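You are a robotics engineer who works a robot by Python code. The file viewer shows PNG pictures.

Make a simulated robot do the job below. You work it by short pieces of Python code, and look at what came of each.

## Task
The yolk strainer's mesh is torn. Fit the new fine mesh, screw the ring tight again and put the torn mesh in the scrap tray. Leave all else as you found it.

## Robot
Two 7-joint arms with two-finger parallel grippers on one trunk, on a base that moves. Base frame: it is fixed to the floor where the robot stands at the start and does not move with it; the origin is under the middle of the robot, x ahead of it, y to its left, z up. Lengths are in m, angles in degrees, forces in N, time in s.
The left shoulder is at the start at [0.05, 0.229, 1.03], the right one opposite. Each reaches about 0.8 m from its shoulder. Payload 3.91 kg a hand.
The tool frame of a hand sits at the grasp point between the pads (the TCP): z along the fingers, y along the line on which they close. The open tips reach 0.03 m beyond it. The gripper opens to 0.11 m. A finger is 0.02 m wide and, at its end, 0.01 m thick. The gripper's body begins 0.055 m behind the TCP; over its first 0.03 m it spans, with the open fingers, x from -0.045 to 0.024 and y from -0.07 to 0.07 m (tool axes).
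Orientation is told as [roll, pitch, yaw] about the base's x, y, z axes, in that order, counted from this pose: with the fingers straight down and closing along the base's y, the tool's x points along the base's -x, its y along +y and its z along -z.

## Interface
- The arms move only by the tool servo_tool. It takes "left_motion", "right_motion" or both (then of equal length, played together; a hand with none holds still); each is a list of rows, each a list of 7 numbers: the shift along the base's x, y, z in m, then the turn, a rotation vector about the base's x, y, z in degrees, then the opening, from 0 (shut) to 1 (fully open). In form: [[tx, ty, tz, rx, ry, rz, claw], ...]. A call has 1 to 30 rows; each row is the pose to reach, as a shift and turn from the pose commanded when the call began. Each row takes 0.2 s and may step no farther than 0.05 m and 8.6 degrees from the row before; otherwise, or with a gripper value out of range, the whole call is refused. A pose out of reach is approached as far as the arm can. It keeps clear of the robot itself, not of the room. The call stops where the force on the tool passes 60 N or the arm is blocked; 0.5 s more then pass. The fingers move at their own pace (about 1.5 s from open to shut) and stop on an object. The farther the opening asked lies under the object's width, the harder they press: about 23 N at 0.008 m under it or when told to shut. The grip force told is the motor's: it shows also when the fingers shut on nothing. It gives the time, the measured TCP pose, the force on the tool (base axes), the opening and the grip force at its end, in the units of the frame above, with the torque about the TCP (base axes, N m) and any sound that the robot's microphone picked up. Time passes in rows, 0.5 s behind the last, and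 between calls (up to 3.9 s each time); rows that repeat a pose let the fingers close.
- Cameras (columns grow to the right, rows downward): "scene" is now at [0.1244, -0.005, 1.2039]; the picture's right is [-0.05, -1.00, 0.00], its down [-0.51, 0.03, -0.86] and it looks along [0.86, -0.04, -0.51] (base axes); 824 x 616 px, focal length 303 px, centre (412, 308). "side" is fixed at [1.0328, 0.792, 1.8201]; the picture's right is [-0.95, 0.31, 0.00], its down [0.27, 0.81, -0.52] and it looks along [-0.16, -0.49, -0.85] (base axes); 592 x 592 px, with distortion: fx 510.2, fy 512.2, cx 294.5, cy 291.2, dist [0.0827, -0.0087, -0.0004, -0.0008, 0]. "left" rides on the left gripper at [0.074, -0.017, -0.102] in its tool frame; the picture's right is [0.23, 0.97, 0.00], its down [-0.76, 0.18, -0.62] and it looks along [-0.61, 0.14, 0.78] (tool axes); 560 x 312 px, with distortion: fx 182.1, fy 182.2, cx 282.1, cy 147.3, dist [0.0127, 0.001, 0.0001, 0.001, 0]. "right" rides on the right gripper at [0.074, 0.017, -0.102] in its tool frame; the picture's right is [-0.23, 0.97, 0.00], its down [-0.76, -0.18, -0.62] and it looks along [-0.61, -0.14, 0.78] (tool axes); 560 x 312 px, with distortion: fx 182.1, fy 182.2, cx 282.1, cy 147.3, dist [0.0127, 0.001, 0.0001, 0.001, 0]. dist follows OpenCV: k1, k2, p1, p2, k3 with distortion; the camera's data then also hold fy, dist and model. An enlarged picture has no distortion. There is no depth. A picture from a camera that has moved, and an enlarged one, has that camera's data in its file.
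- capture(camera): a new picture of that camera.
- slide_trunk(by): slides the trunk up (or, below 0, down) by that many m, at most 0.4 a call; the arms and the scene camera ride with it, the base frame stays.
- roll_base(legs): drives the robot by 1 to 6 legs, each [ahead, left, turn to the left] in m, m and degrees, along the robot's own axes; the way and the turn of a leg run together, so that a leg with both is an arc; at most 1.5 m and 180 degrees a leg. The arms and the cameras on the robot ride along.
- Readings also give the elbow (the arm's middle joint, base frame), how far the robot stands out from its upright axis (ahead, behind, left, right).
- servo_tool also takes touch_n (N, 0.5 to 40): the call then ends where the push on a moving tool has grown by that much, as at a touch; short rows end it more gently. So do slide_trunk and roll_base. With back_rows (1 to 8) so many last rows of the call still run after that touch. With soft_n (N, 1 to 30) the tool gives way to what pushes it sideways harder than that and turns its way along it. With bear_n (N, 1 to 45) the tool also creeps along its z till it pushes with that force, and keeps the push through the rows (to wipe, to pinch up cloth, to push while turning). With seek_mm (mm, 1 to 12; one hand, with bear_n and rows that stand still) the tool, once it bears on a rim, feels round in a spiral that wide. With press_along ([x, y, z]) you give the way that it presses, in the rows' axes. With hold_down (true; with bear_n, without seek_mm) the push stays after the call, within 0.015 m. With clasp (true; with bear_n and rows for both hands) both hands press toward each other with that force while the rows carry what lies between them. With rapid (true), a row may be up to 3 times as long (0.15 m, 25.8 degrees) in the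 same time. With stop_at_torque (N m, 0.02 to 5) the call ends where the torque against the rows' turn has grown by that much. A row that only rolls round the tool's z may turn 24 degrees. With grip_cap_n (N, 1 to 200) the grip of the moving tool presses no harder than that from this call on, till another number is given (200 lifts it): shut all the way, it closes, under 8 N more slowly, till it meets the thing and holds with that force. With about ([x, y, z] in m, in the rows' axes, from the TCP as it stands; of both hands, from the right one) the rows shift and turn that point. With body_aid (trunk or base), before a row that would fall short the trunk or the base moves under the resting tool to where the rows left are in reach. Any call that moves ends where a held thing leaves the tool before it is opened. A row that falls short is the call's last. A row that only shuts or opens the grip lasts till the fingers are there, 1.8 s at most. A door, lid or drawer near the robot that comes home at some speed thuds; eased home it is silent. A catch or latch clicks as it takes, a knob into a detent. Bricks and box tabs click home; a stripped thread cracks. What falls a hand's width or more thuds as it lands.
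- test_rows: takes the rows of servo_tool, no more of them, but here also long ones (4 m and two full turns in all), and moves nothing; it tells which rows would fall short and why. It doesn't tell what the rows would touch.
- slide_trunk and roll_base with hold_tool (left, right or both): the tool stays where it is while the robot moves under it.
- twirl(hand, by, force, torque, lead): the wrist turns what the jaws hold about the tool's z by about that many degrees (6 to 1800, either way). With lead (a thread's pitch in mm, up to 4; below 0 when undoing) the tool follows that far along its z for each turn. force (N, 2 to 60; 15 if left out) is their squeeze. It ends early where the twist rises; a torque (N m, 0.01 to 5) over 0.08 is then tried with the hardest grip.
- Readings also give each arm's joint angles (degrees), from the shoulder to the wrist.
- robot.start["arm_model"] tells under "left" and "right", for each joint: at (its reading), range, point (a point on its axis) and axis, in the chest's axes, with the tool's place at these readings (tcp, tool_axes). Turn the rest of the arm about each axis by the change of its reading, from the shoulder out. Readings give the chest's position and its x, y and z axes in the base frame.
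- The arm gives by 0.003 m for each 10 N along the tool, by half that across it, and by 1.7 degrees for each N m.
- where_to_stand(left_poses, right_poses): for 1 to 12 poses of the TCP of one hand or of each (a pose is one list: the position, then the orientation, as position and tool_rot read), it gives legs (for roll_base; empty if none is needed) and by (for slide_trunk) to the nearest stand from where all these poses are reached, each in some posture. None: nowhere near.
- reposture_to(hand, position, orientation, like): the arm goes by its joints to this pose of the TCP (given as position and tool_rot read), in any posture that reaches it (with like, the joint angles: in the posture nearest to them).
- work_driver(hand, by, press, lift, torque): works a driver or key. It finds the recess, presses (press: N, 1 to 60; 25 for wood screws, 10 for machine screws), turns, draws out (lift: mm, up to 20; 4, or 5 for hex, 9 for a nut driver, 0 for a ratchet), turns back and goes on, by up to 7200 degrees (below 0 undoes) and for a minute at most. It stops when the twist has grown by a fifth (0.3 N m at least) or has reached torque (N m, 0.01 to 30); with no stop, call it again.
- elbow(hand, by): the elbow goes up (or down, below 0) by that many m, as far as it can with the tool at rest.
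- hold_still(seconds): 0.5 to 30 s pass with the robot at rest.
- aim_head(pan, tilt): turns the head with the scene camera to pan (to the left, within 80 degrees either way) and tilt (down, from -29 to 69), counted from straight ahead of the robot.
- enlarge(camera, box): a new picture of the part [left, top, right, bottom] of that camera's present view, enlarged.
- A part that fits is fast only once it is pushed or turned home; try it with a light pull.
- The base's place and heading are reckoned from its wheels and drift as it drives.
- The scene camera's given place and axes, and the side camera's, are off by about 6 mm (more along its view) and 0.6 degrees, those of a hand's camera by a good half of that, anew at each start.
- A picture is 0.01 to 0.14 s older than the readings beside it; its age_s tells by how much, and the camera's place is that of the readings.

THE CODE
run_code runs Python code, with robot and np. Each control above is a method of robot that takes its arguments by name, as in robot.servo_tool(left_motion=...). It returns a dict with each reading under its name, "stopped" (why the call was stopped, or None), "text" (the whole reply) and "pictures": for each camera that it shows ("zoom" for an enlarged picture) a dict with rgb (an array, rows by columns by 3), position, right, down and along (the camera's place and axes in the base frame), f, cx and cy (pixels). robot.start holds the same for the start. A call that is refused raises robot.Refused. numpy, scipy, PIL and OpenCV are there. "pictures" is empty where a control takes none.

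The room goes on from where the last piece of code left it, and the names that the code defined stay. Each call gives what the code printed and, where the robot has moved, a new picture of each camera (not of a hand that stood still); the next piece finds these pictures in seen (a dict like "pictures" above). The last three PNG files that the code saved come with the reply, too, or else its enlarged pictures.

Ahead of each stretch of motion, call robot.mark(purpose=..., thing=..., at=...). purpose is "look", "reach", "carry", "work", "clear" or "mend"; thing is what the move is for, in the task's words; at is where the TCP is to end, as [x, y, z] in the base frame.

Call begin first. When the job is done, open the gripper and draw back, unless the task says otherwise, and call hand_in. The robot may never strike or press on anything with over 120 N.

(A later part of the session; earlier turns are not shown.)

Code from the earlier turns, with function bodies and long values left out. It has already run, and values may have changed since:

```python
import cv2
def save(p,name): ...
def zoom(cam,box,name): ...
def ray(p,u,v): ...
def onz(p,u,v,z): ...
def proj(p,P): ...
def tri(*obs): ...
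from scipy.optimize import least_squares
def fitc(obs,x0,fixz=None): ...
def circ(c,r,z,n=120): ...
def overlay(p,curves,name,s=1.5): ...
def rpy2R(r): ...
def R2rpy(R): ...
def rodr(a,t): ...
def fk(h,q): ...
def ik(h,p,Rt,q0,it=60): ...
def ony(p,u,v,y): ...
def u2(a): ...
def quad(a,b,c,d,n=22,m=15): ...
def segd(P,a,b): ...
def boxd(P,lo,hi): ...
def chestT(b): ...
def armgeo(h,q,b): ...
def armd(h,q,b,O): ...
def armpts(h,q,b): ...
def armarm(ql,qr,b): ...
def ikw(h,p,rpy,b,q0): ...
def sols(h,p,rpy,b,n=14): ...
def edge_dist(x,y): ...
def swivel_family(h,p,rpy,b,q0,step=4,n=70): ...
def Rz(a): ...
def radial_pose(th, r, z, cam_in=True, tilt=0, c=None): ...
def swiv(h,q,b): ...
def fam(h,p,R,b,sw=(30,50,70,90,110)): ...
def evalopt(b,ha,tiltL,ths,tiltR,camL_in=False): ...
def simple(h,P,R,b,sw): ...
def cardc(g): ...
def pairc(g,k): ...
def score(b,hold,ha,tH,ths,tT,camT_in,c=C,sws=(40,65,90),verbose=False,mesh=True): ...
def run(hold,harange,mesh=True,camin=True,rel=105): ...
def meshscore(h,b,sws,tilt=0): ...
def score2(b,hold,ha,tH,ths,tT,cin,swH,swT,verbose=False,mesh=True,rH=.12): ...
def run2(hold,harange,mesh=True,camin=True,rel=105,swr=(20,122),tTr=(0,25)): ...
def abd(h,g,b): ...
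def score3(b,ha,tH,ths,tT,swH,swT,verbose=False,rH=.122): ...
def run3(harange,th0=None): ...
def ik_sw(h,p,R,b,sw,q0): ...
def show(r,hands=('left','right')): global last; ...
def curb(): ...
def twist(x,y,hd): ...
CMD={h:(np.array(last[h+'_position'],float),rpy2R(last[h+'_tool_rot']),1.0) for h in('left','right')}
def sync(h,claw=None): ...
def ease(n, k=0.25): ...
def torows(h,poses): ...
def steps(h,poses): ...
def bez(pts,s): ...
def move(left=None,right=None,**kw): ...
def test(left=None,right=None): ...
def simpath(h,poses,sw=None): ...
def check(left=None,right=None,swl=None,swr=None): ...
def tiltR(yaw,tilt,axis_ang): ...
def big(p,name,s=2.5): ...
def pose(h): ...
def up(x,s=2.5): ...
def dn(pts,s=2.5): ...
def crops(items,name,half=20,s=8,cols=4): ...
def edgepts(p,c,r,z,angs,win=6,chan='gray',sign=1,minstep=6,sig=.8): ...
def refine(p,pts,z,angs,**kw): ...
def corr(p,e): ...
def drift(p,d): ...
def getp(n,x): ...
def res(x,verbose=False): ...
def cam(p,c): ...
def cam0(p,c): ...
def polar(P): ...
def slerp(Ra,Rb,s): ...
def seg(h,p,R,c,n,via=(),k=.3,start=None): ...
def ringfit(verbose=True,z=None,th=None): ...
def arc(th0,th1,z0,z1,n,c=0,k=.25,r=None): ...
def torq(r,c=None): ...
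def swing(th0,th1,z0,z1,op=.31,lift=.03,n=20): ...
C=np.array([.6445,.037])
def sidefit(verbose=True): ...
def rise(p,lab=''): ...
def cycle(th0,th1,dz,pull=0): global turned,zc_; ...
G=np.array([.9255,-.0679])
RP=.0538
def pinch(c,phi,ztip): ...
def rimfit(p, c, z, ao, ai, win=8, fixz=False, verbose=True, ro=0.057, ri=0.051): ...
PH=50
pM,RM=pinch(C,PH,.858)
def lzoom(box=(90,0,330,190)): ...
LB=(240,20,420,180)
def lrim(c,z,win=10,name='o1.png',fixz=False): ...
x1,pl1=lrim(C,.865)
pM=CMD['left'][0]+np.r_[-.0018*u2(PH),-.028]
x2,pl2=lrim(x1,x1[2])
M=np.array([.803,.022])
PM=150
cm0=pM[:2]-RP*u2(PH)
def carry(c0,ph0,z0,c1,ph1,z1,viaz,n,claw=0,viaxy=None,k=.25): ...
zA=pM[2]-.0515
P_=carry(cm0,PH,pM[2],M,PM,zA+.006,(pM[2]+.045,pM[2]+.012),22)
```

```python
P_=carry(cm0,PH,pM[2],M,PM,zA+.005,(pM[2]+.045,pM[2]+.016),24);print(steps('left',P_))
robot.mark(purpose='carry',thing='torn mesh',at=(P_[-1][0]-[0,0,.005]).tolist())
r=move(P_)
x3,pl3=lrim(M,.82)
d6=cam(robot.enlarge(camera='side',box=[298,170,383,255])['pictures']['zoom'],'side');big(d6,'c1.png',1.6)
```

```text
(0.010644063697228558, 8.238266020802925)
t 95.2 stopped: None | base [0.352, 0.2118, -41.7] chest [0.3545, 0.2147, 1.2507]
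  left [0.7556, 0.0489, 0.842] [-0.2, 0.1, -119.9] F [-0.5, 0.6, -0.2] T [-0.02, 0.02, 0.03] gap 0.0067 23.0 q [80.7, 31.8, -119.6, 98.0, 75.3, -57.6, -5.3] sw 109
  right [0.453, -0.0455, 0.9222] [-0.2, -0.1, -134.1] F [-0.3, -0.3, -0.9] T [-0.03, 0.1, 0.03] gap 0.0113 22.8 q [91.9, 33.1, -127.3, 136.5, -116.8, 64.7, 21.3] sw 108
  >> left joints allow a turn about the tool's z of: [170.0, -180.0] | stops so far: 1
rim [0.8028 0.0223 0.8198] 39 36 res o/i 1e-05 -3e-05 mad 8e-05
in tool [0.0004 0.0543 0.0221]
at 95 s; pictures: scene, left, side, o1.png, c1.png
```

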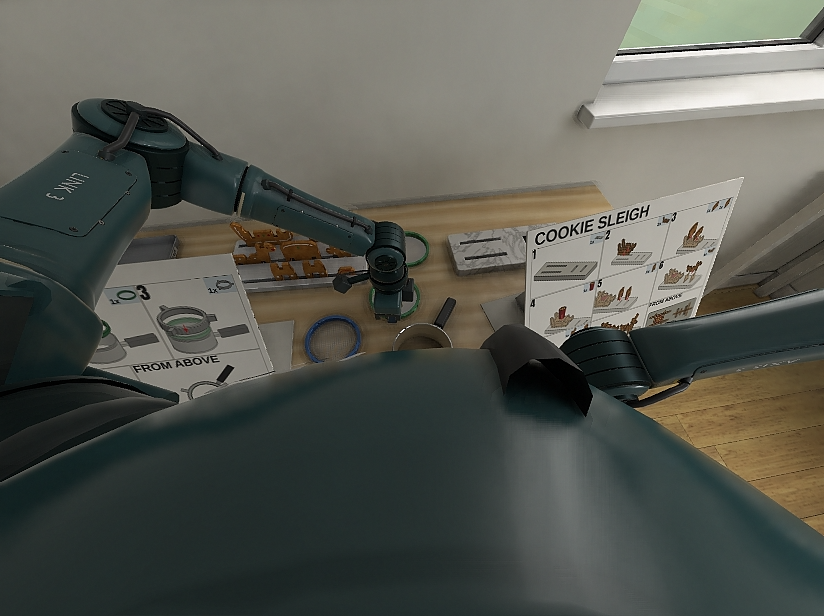

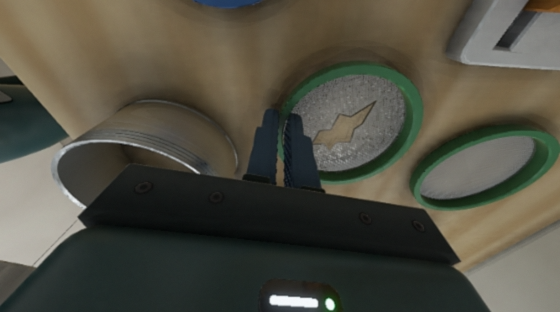

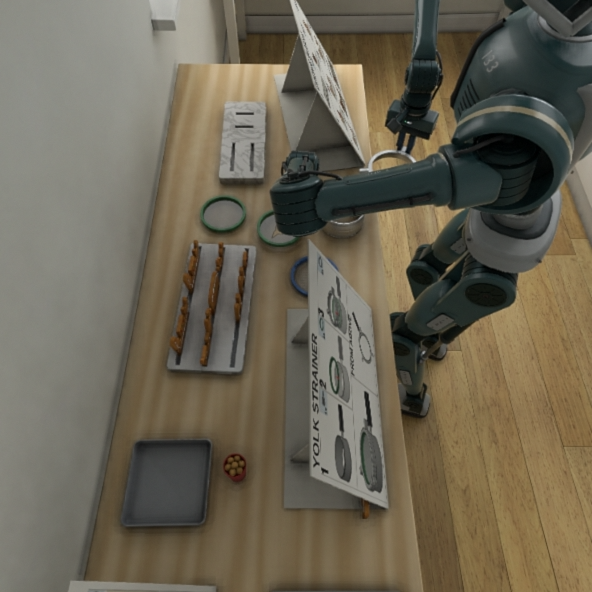

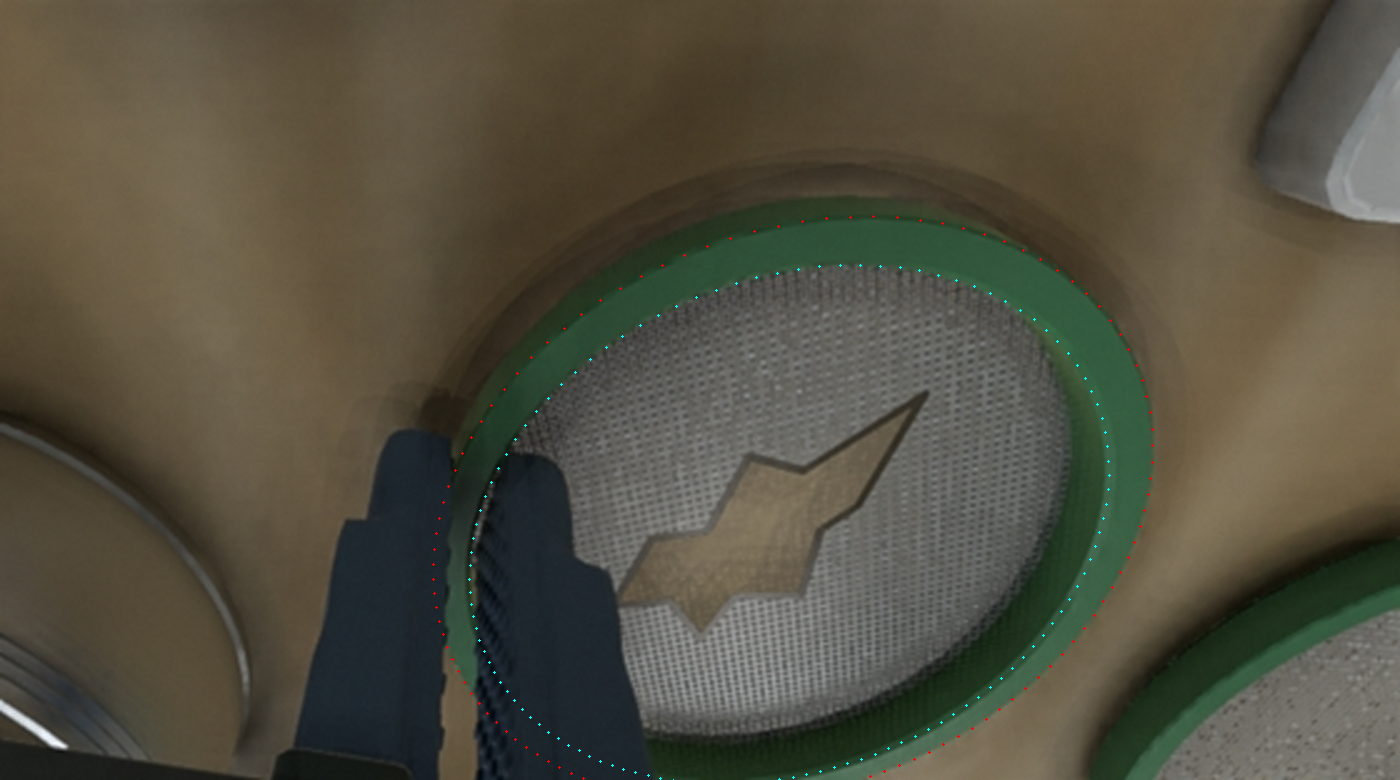

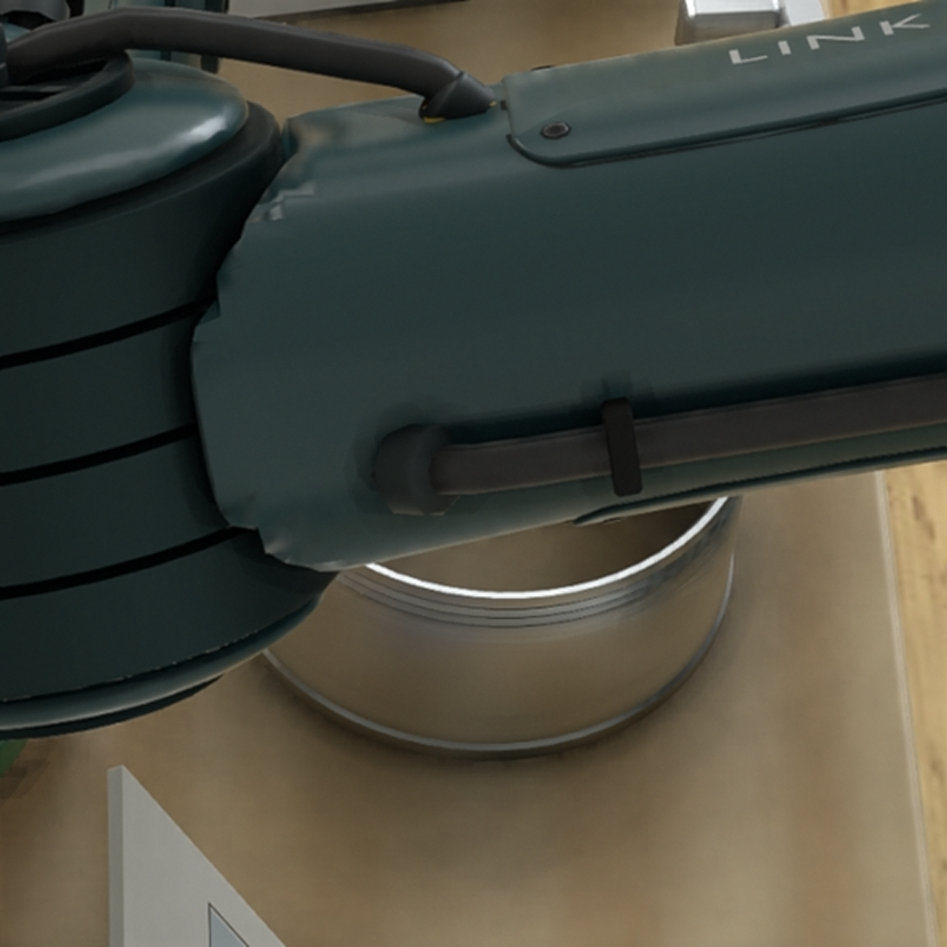

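```python
la=lzoom((40,90,250,210));lb=lzoom((400,110,560,215));save(cv2.resize(np.vstack([la['rgb'],lb['rgb']]),None,fx=1.8,fy=1.8,interpolation=cv2.INTER_CUBIC),'c1.png')
s4=cam(robot.enlarge(camera='scene',box=[370,285,480,365])['pictures']['zoom'],'scene');save(s4,'c2.png')
p0,R0_,_=CMD['left']
r=move([(p0-[0,0,d],R0_,0) for d in(.002,.004,.0055,.007,.0085)],touch_n=2.5)
```

```text
t 96.7 stopped: stopped in row 5 (left hand): the force on the tool changed by as much as was asked; the commanded pose now lies on the row's line, as far along as the tool got | base [0.352, 0.2118, -41.7] chest [0.3545, 0.2147, 1.2506]
  left [0.7565, 0.0497, 0.8367] [-0.1, 0.0, -119.9] F [0.4, 0.1, 0.8] T [-0.02, 0.01, 0.01] gap 0.0067 23.0 q [80.0, 31.5, -119.7, 97.2, 74.9, -57.1, -5.5] sw 109
  right [0.4529, -0.0455, 0.9222] [-0.2, -0.1, -134.4] F [-0.4, -0.1, -1.2] T [-0.07, 0.05, -0.02] gap 0.0113 23.4 q [91.9, 33.2, -127.3, 136.5, -116.7, 64.7, 21.3] sw 108
  >> left joints allow a turn about the tool's z of: [170.0, -180.0] | stops so far: 1 | stopped in row 5 (left hand): the force on the tool changed by as much as was asked; the commanded pose now lies on the row's line, as far along as the tool got
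at 97 s; pictures: scene, left, side, c1.png, c2.png
```

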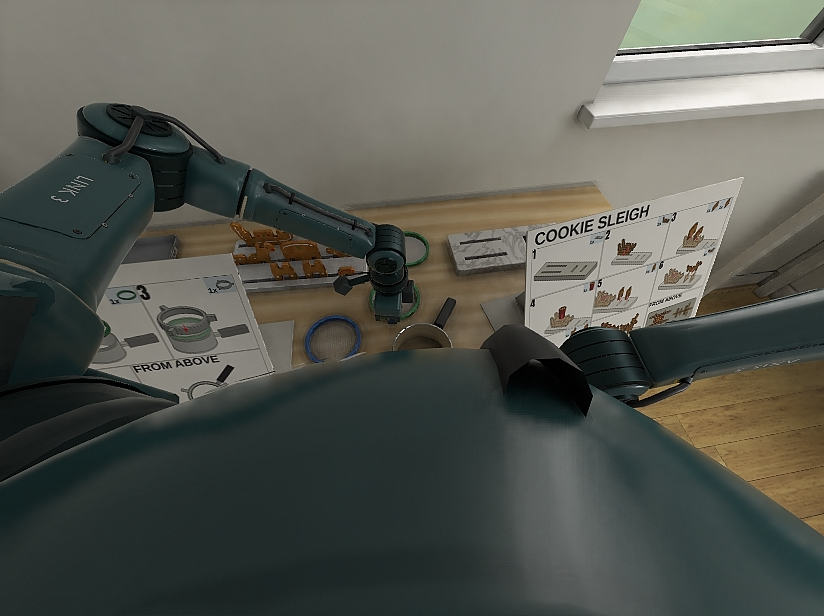

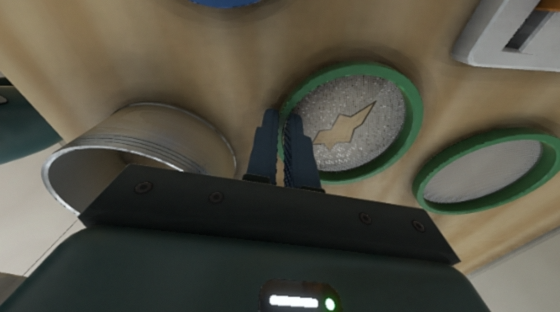

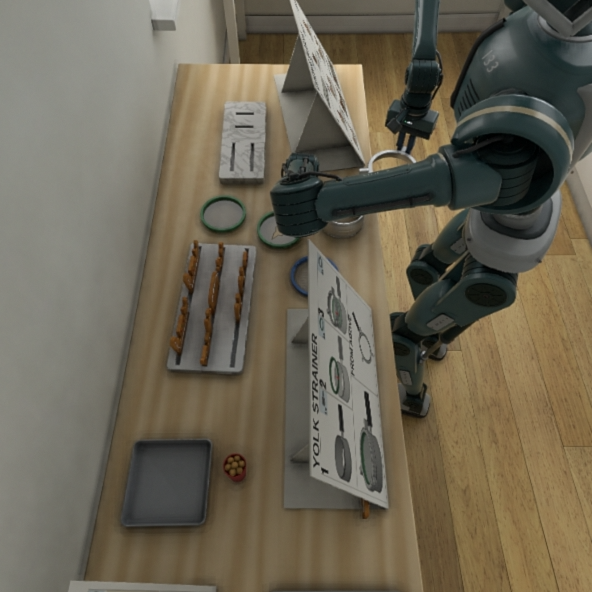

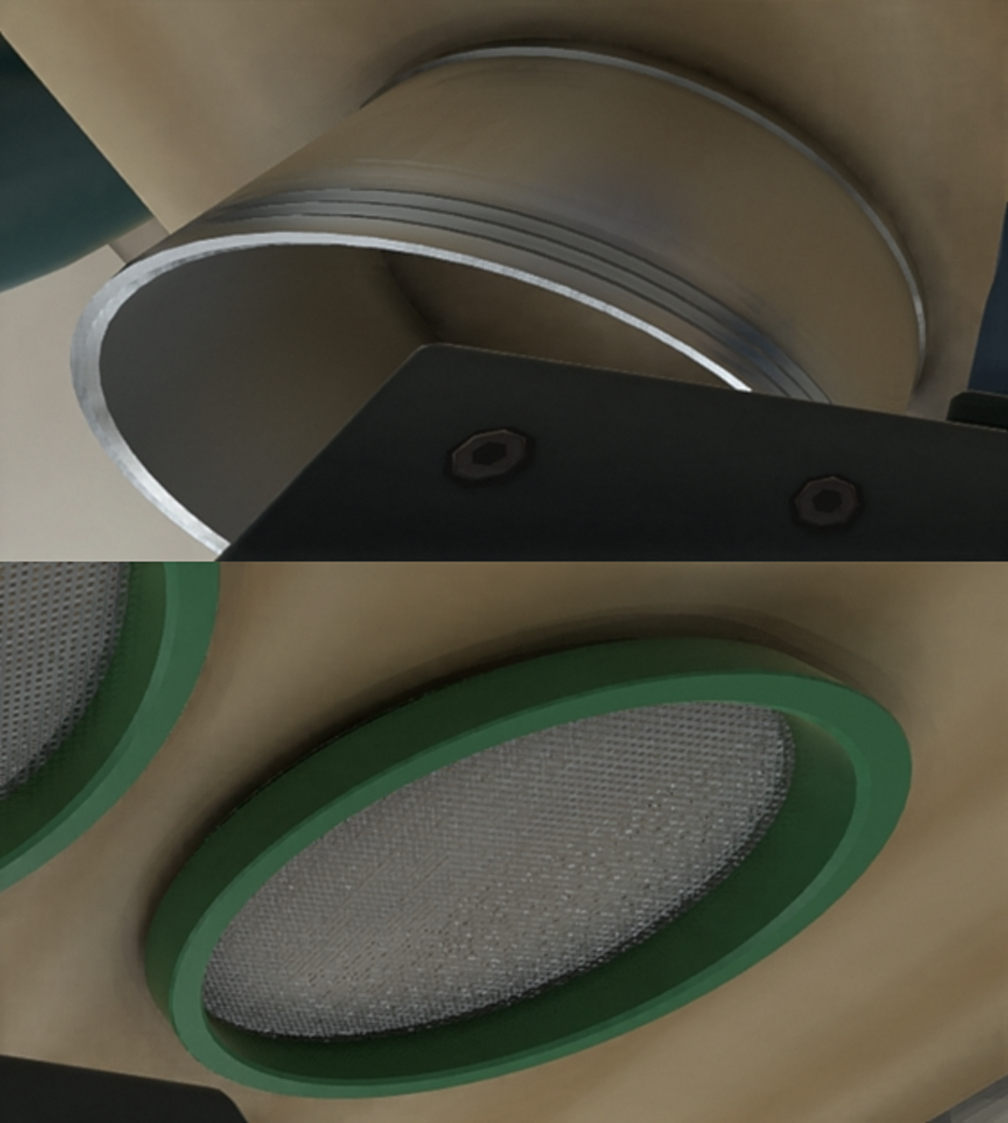

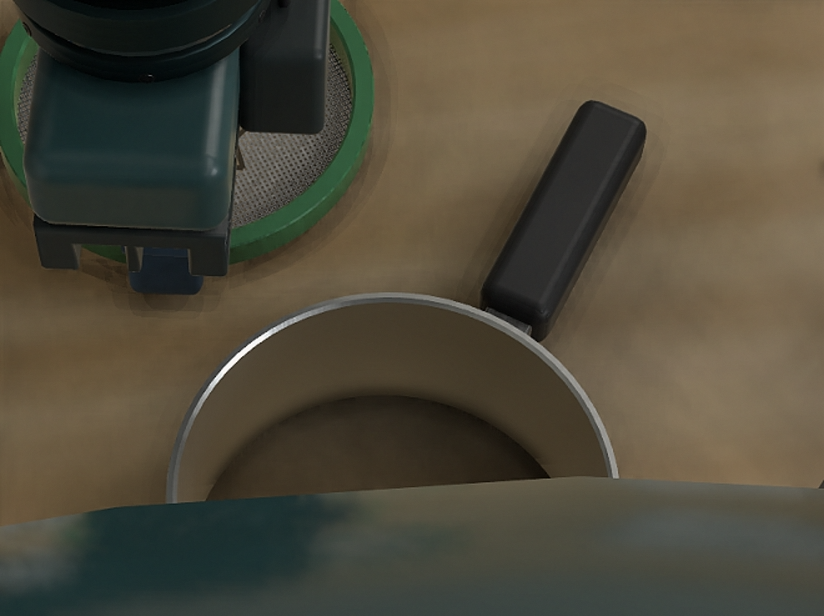

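```python
ZTAB_TCP=.8362
PG=115
p0,R0_,_=CMD['left'];pG,RG=pinch(G,PG,ZTAB_TCP-.03);pGh=pG+[0,0,.026]
P_=[(p0,R0_,.2)]+seg('left',pGh,RG,.22,13,via=[p0+[0,0,.06],p0+[.03,-.01,.035],pGh+[-.03,.01,.012]],start=(p0,R0_,.2))
print([(round(np.linalg.norm(p[:2]-p0[:2]),3),round(p[2]-p0[2],3)) for p,R,c in P_]);check(P_,None,105)
robot.mark(purpose='reach',thing='new fine mesh',at=pGh.tolist())
r=move(P_)
x4,pl4=lrim(G,.815)
```

```text
[(0.0, 0.0), (0.0, 0.003), (0.001, 0.012), (0.003, 0.023), (0.011, 0.033), (0.024, 0.038), (0.043, 0.039), (0.066, 0.038), (0.092, 0.036), (0.119, 0.033), (0.14, 0.03), (0.153, 0.028), (0.16, 0.026), (0.162, 0.026)]
L steps [0.026 3.857] card [0.03 0.04 0.05 0.06 0.06 0.06 0.05] err 0.0 [  77.   24. -108.   58.   92.  -64.  -77.]
arms [0.135 0.132 0.136 0.164 0.208 0.254 0.275]
t 100.2 stopped: None | base [0.352, 0.2118, -41.7] chest [0.3548, 0.2148, 1.2564]
  left [0.9012, -0.0201, 0.8606] [0.0, 0.2, -155.3] F [-1.0, 1.2, -0.3] T [0.01, 0.01, 0.0] gap 0.0239 0.2 q [77.7, 22.6, -110.2, 57.2, 93.7, -62.9, -77.5] sw 107
  right [0.453, -0.0457, 0.9222] [-0.2, -0.1, -134.4] F [0.5, 0.0, -1.3] T [-0.09, 0.09, -0.01] gap 0.0113 22.8 q [91.3, 33.0, -127.7, 136.1, -117.5, 64.5, 21.4] sw 108
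  >> left joints allow a turn about the tool's z of: [90.0, -250.0] | stops so far: 1
rim [ 0.9274 -0.0692  0.8136] 54 37 res o/i 4e-05 -3e-05 mad 0.00011
in tool [0.0032 0.0556 0.047 ]
at 100 s; pictures: scene, left, side, o1.png
```

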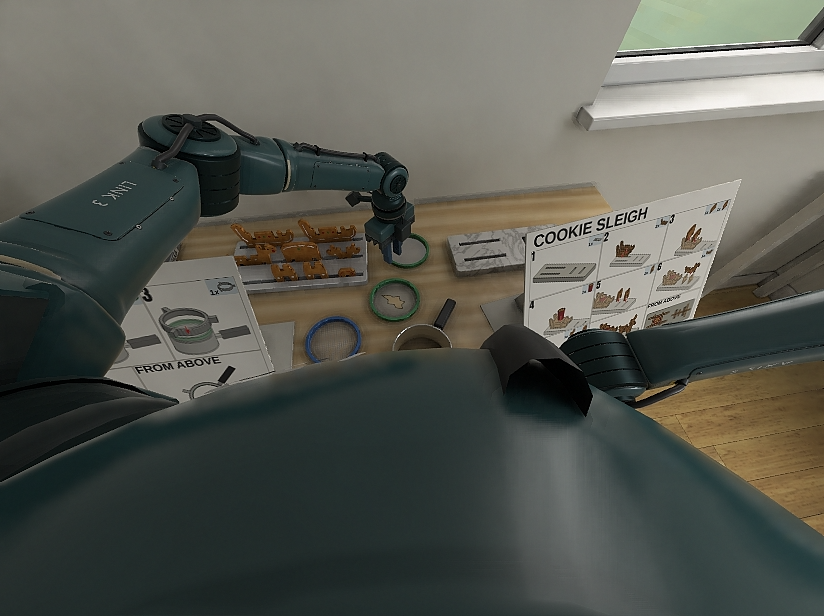

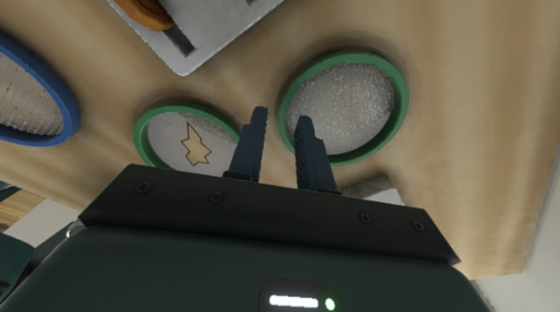

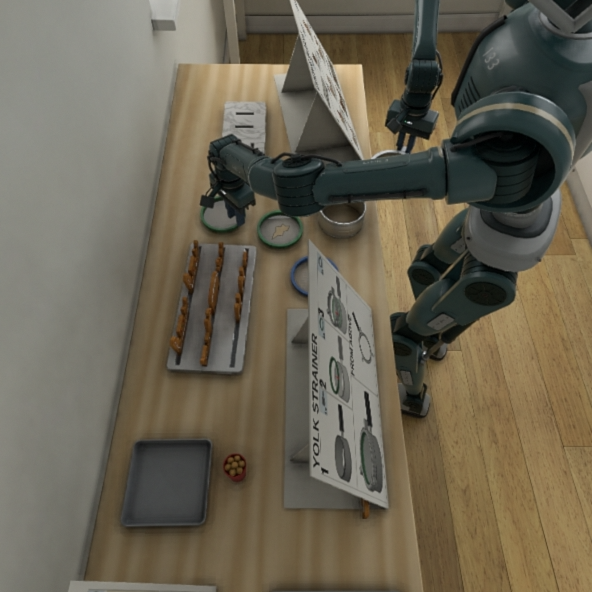

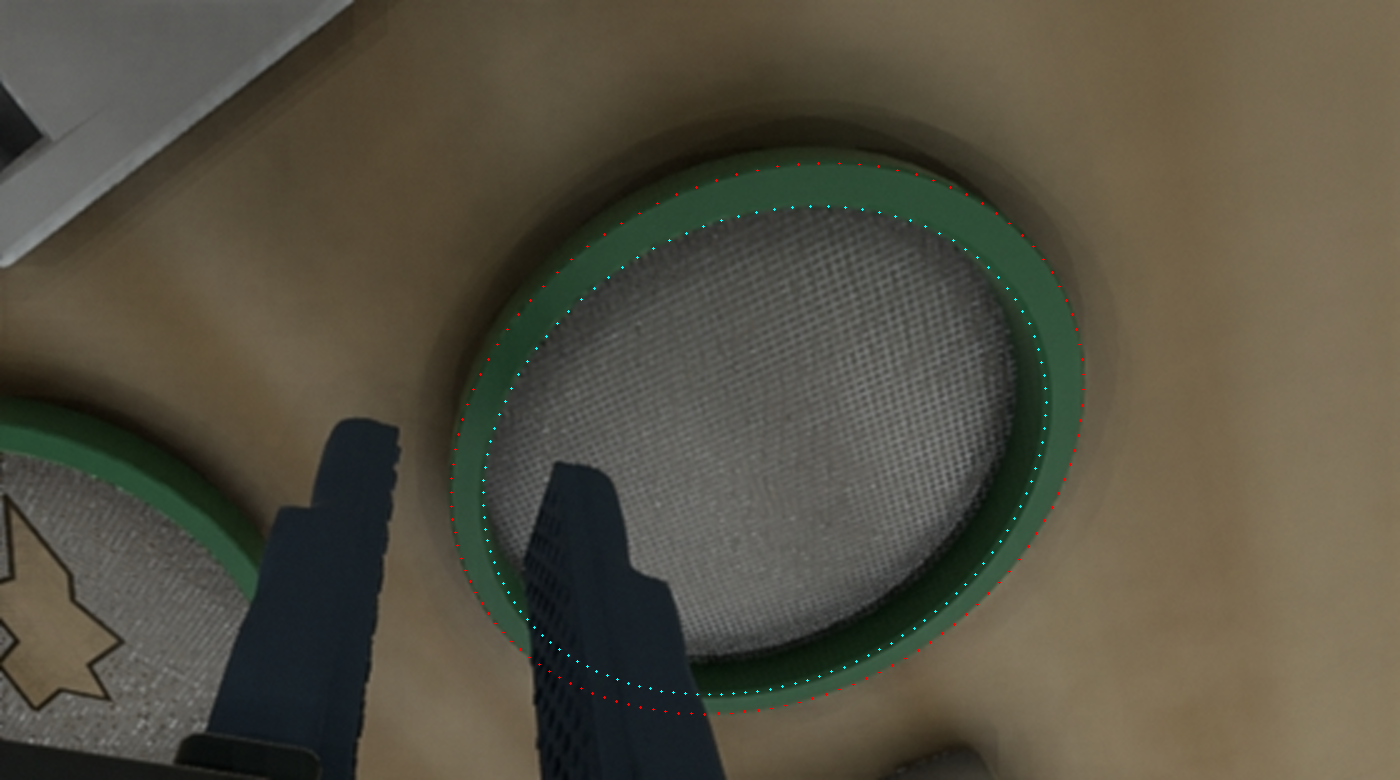

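```python
def incam(p,x): return np.array([p['right'],p['down'],p['along']])@(x-p['position'])
def fromcam(p,v): return np.array([p['right'],p['down'],p['along']]).T@v
held=incam(pl2,x2);print(held,incam(pl3,x3),incam(pl1,x1))
dl=fromcam(pl4,incam(pl4,x4)-held);print('shift',dl)
pG=CMD['left'][0]+dl;print(pG)
P_=seg('left',pG,RG,.18,6,via=[pG+[0,0,.015]])+[(pG,RG,0)]
robot.mark(purpose='reach',thing='new fine mesh',at=pG.tolist())
r=move(P_)
x5,pl5=lrim(x4,x4[2]);print(incam(pl5,x5)-held,fromcam(pl5,incam(pl5,x5)-held))
```

```text
[ 0.051  -0.007   0.1492] [ 0.051  -0.0069  0.1493] [ 0.0527 -0.0243  0.171 ]
shift [ 0.0023 -0.0012 -0.025 ]
[ 0.9051 -0.0204  0.8372]
t 102.3 stopped: None | base [0.352, 0.2118, -41.7] chest [0.3548, 0.2149, 1.2564]
  left [0.9046, -0.0211, 0.837] [0.0, 0.1, -155.1] F [-0.4, -0.4, 0.0] T [-0.01, 0.02, 0.0] gap 0.0074 23.6 q [74.3, 20.1, -109.5, 51.4, 93.6, -61.4, -80.3] sw 107
  right [0.453, -0.0455, 0.9222] [-0.2, -0.1, -134.4] F [-0.2, -0.3, -1.4] T [-0.04, 0.06, 0.0] gap 0.0113 23.0 q [91.3, 33.0, -127.7, 136.1, -117.5, 64.5, 21.4] sw 108
  >> left joints allow a turn about the tool's z of: [90.0, -250.0] | stops so far: 1
rim [ 0.9281 -0.0691  0.8153] 40 37 res o/i 1e-05 -6e-05 mad 0.00011
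in tool [0.0011 0.0534 0.0217]
[-0.0002  0.0003 -0.    ] [-0.0003 -0.      0.0002]
at 102 s; pictures: scene, left, side, o1.png
```

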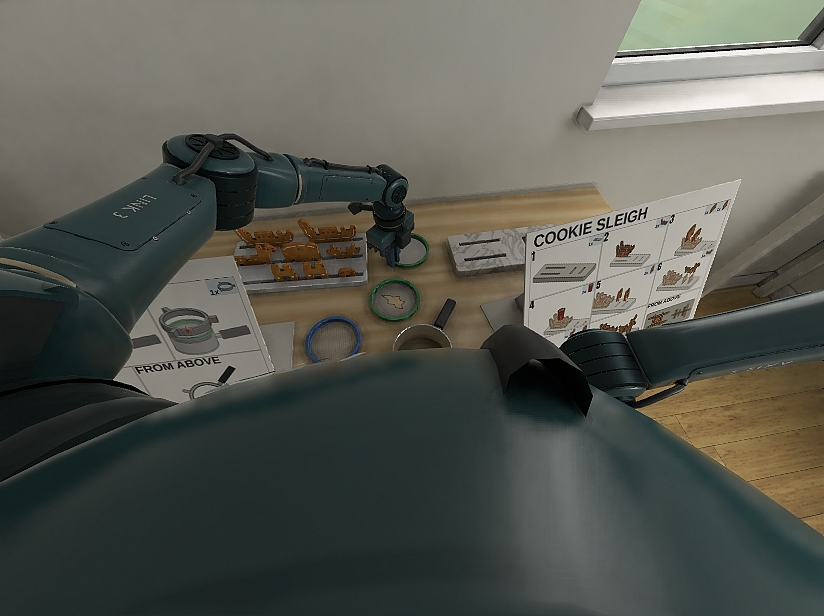

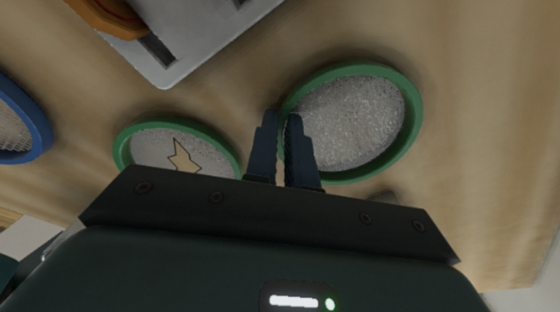

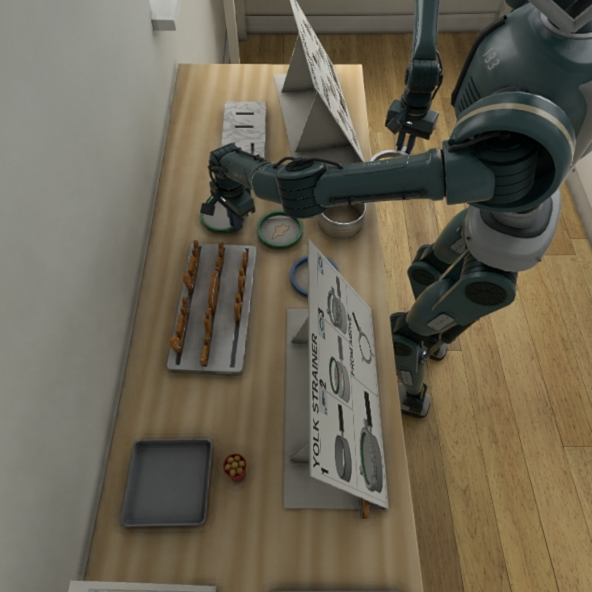

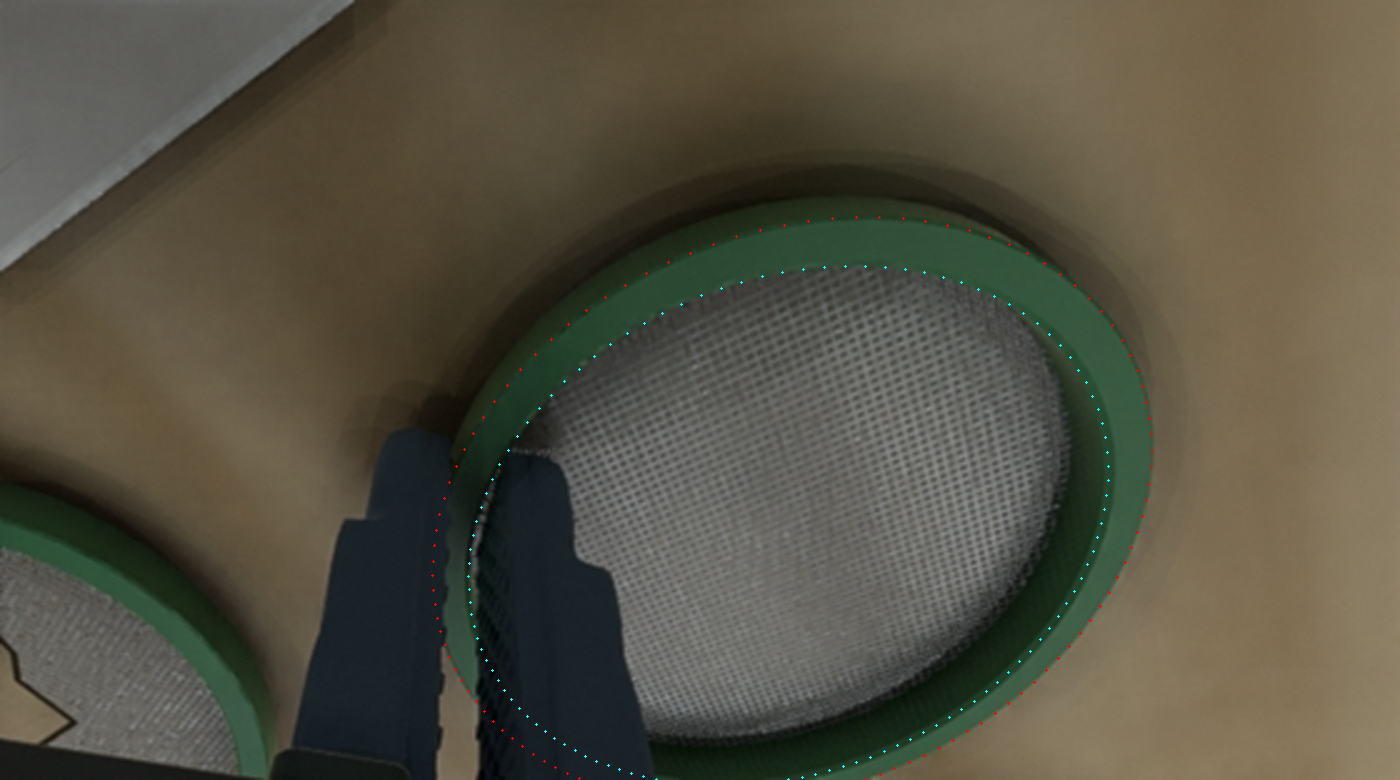

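```python
cg=pG[:2]-RP*u2(PG)
P_=carry(cg,PG,pG[2],cm0,PH,pM[2]+.010,(pM[2]+.025,pM[2]+.032),22)
for p,R,c in P_:
    cc=p[:2]+RP*R[:2,1];print(round(np.linalg.norm(cc-C),3),round(p[2]-pM[2],4),end=' | ')
print();check(P_,None);check(P_,None,100)
robot.mark(purpose='carry',thing='new fine mesh',at=pM.tolist())
r=move(P_)
x6,pl6=lrim(C,.876);print(incam(pl6,x6)-held)
```

```text
0.303 -0.0487 | 0.303 -0.0428 | 0.302 -0.0338 | 0.301 -0.0227 | 0.296 -0.011 | 0.286 0.0001 | 0.269 0.0087 | 0.246 0.0151 | 0.217 0.0198 | 0.185 0.0232 | 0.151 0.0254 | 0.117 0.0268 | 0.085 0.0274 | 0.056 0.0272 | 0.033 0.0262 | 0.016 0.0242 | 0.006 0.0214 | 0.002 0.0181 | 0.002 0.0149 | 0.002 0.0123 | 0.002 0.0106 | 0.002 0.01 | 
L steps [0.029 5.838] card [0.04 0.05 0.07 0.08 0.08 0.08 0.08 0.08 0.08 0.08 0.07] err 0.0 [  87.   32. -121.  118.   71.  -63.  -86.]
arms [0.271 0.275 0.277 0.268 0.237 0.183 0.116 0.071 0.054 0.053 0.053]
L steps [0.029 5.838] card [0.04 0.05 0.06 0.08 0.08 0.07 0.07 0.07 0.06 0.06 0.06] err 0.0 [  81.   34. -114.  118.   68.  -68.  -89.]
arms [0.271 0.275 0.277 0.268 0.237 0.183 0.116 0.071 0.054 0.053 0.053]
t 107.1 stopped: None | base [0.352, 0.2118, -41.7] chest [0.3548, 0.2142, 1.2549]
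  left [0.6771, 0.0763, 0.8975] [0.0, 0.1, 140.3] F [-0.7, -0.2, -0.3] T [0.0, 0.01, -0.03] gap 0.0071 22.8 q [86.0, 32.1, -120.0, 117.9, 70.3, -63.9, -86.6] sw 106
  right [0.453, -0.0456, 0.9222] [-0.2, -0.1, -134.4] F [-1.1, 0.1, -1.4] T [-0.08, 0.07, -0.01] gap 0.0113 23.5 q [91.5, 33.0, -127.6, 136.2, -117.3, 64.6, 21.4] sw 108
  >> left joints allow a turn about the tool's z of: [90.0, -300.0] | stops so far: 1
rim [0.6425 0.0351 0.8745] 40 35 res o/i 4e-05 -4e-05 mad 9e-05
in tool [-0.0003  0.0538  0.023 ]
[-0.      0.0001  0.0003]
at 107 s; pictures: scene, left, side, o1.png
```

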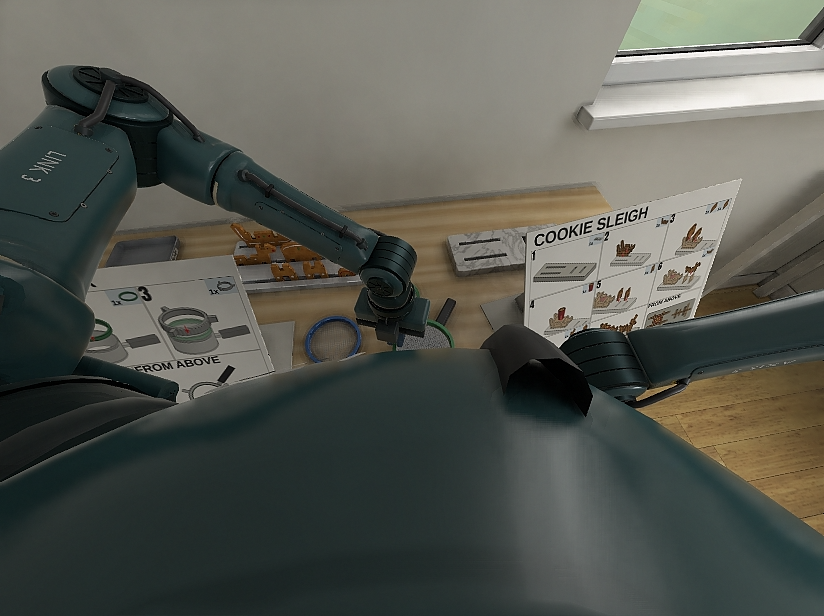

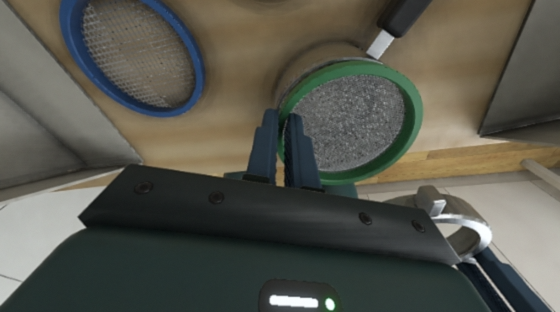

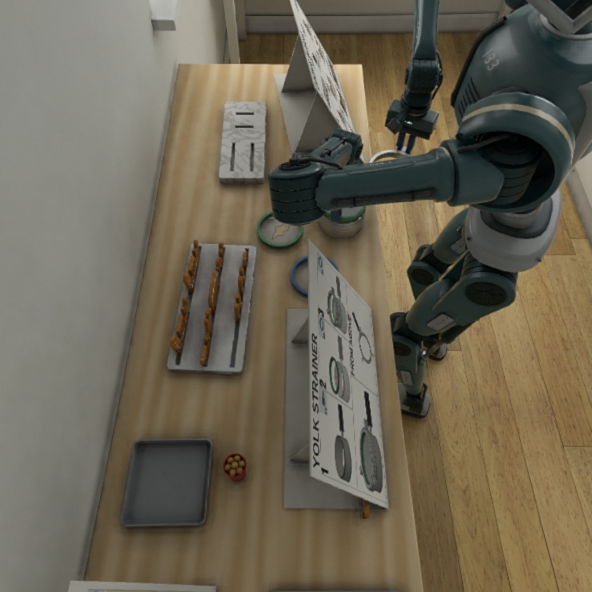

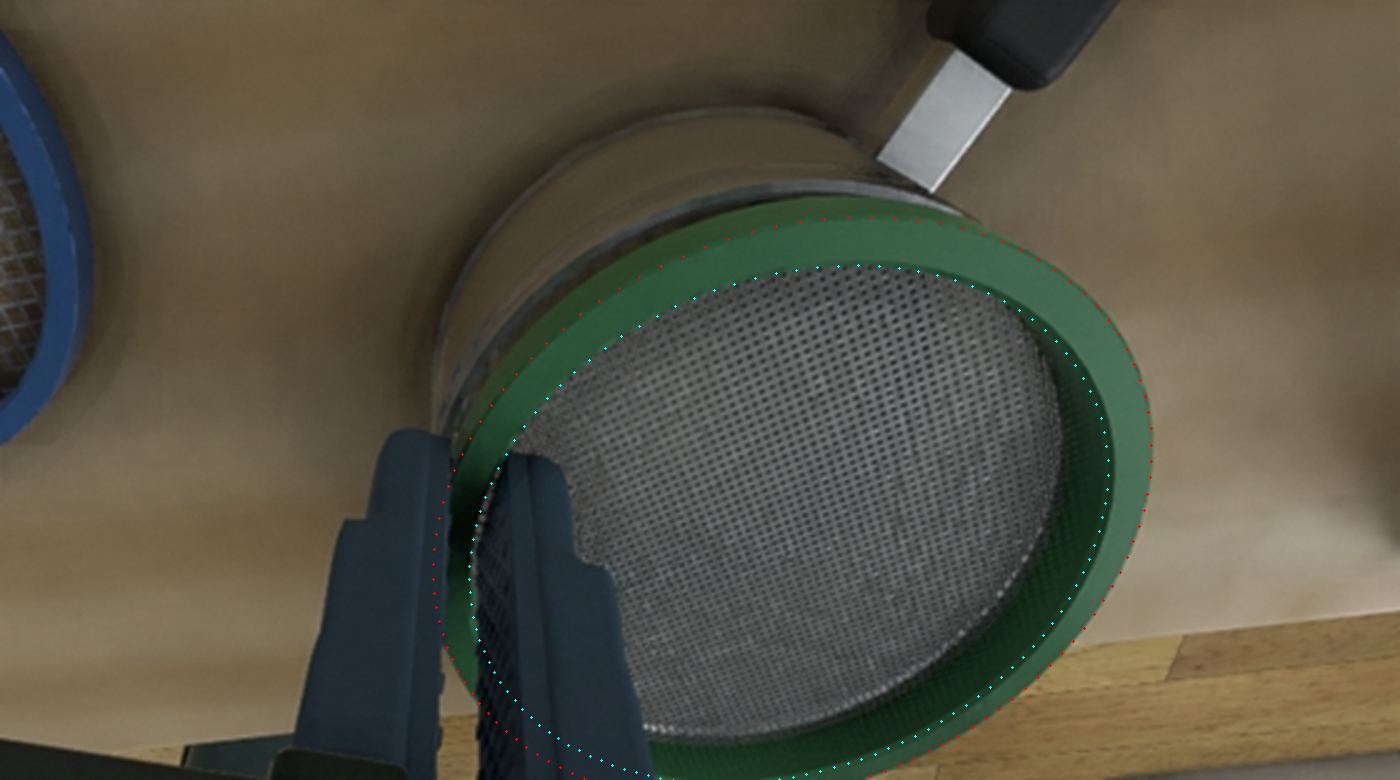

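```python
stub={'pl1':(pl1,[(861,134),(912,165),(931,33),(983,71)],x1),'pl2':(pl2,[(904,166),(960,199),(988,51),(1046,93)],x2),'pl6':(pl6,[(877,159),(932,191),(955,49),(1011,91)],x6)}
for k,(p,q,x) in stub.items():
    dz={'pl1':x1[2]-.866,'pl2':x2[2]-.866,'pl6':-.001}[k]
    Pq=np.array([onz(p,u,v,.825+dz) for u,v in dn(q)])
    E=edgepts(p,x,.0596,.803+dz,range(-40,45,3),win=7,chan='gray',sign=-1,minstep=1.5)
    def f(c): return [np.linalg.norm(onz(p,u,v,.803+dz)[:2]-c)-.0592 for u,v in E]
    s=least_squares(f,x[:2],loss='soft_l1',f_scale=.0002)
    print(k,'stub-mesh',(Pq.mean(0)-x)[:2].round(4),'w',np.linalg.norm(Pq[0]-Pq[1]).round(4),np.linalg.norm(Pq[2]-Pq[0]).round(4),'foot-mesh',(s.x-x[:2]).round(4),len(E),np.median(abs(s.fun)).round(5))
overlay(pl6,[circ(s.x,.0592,.802),circ(s.x,.057,.8555),circ(s.x,.0545,.8555)],'o1.png',2.5)
```

```text
pl1 stub-mesh [ 0.0388 -0.0546] w 0.0125 0.018 foot-mesh [-0.0008 -0.0001] 29 0.00011
pl2 stub-mesh [ 0.0396 -0.0538] w 0.012 0.018 foot-mesh [-0.0002  0.0002] 29 0.0001
pl6 stub-mesh [ 0.0396 -0.0529] w 0.0123 0.0181 foot-mesh [-0.      0.0014] 29 0.0001
at 107 s; pictures: o1.png
```

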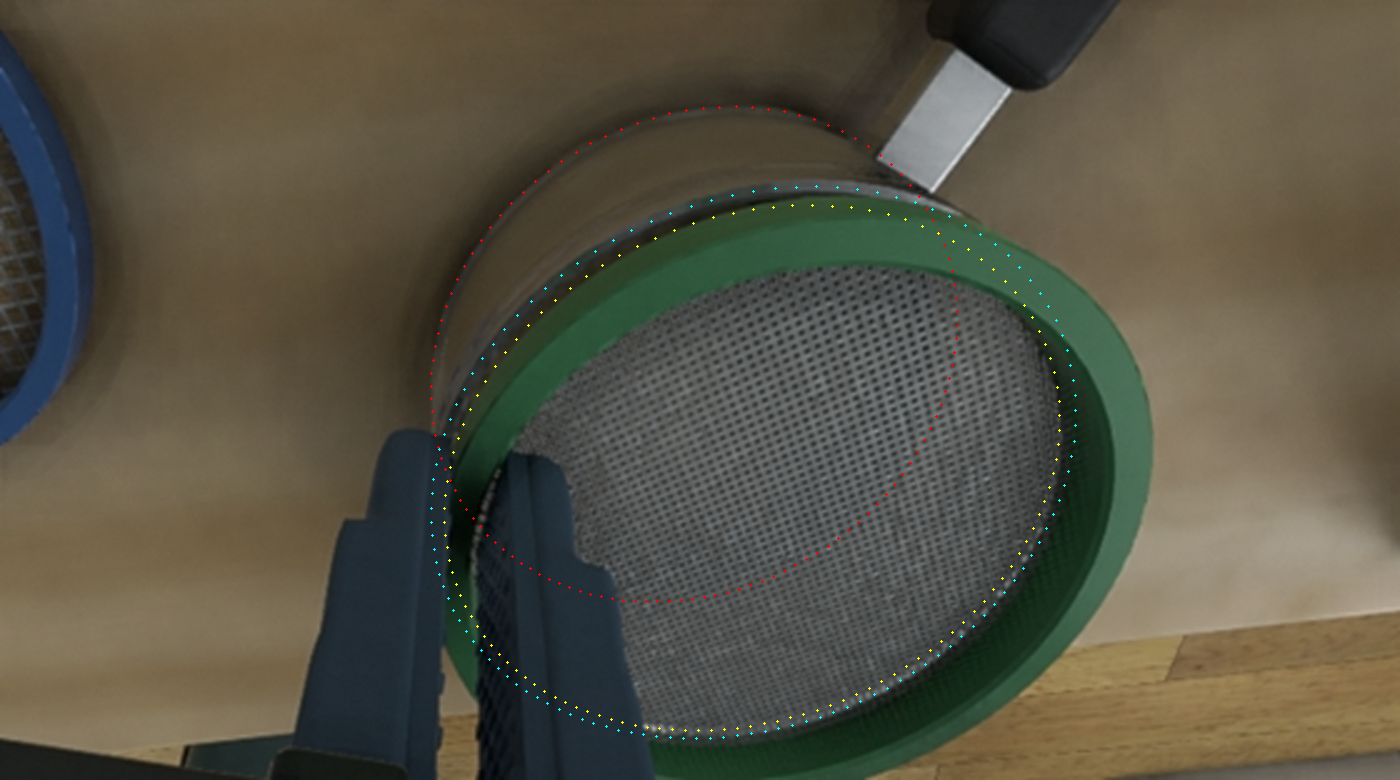

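```python
p0,R0_,_=CMD['left'];p1=p0+[.0008,.0016,0]
r=move([(p1-[0,0,d],R0_,0) for d in(.001,.003,.005,.0068,.0083,.0098,.0113,.0128)],touch_n=2.5)
x7,pl7=lrim(C,.866);print(incam(pl7,x7)-held)
save(cv2.resize(np.vstack([pl2['rgb'],pl7['rgb']]),None,fx=2,fy=2,interpolation=cv2.INTER_CUBIC),'c1.png')
```

```text
t 109.3 stopped: stopped in row 8 (left hand): the force on the tool changed by as much as was asked; the commanded pose now lies on the row's line, as far along as the tool got | base [0.352, 0.2118, -41.7] chest [0.3547, 0.2143, 1.2549]
  left [0.6782, 0.0774, 0.888] [0.0, 0.1, 140.3] F [-0.1, 0.4, 1.2] T [0.01, -0.03, -0.02] gap 0.0071 23.1 q [84.9, 32.0, -120.5, 117.0, 69.1, -63.1, -86.7] sw 106
  right [0.4529, -0.0455, 0.9222] [-0.2, -0.1, -134.4] F [-0.2, 0.3, -1.5] T [-0.05, 0.1, 0.02] gap 0.0113 22.3 q [91.5, 33.0, -127.6, 136.2, -117.3, 64.6, 21.4] sw 108
  >> left joints allow a turn about the tool's z of: [90.0, -300.0] | stops so far: 1 | stopped in row 8 (left hand): the force on the tool changed by as much as was asked; the commanded pose now lies on the row's line, as far along as the tool got
rim [0.6436 0.0369 0.8656] 39 35 res o/i -2e-05 -1e-05 mad 9e-05
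in tool [-0.0007  0.0532  0.0224]
[-0.0001  0.0003 -0.0001]
at 109 s; pictures: scene, left, side, o1.png, c1.png
```

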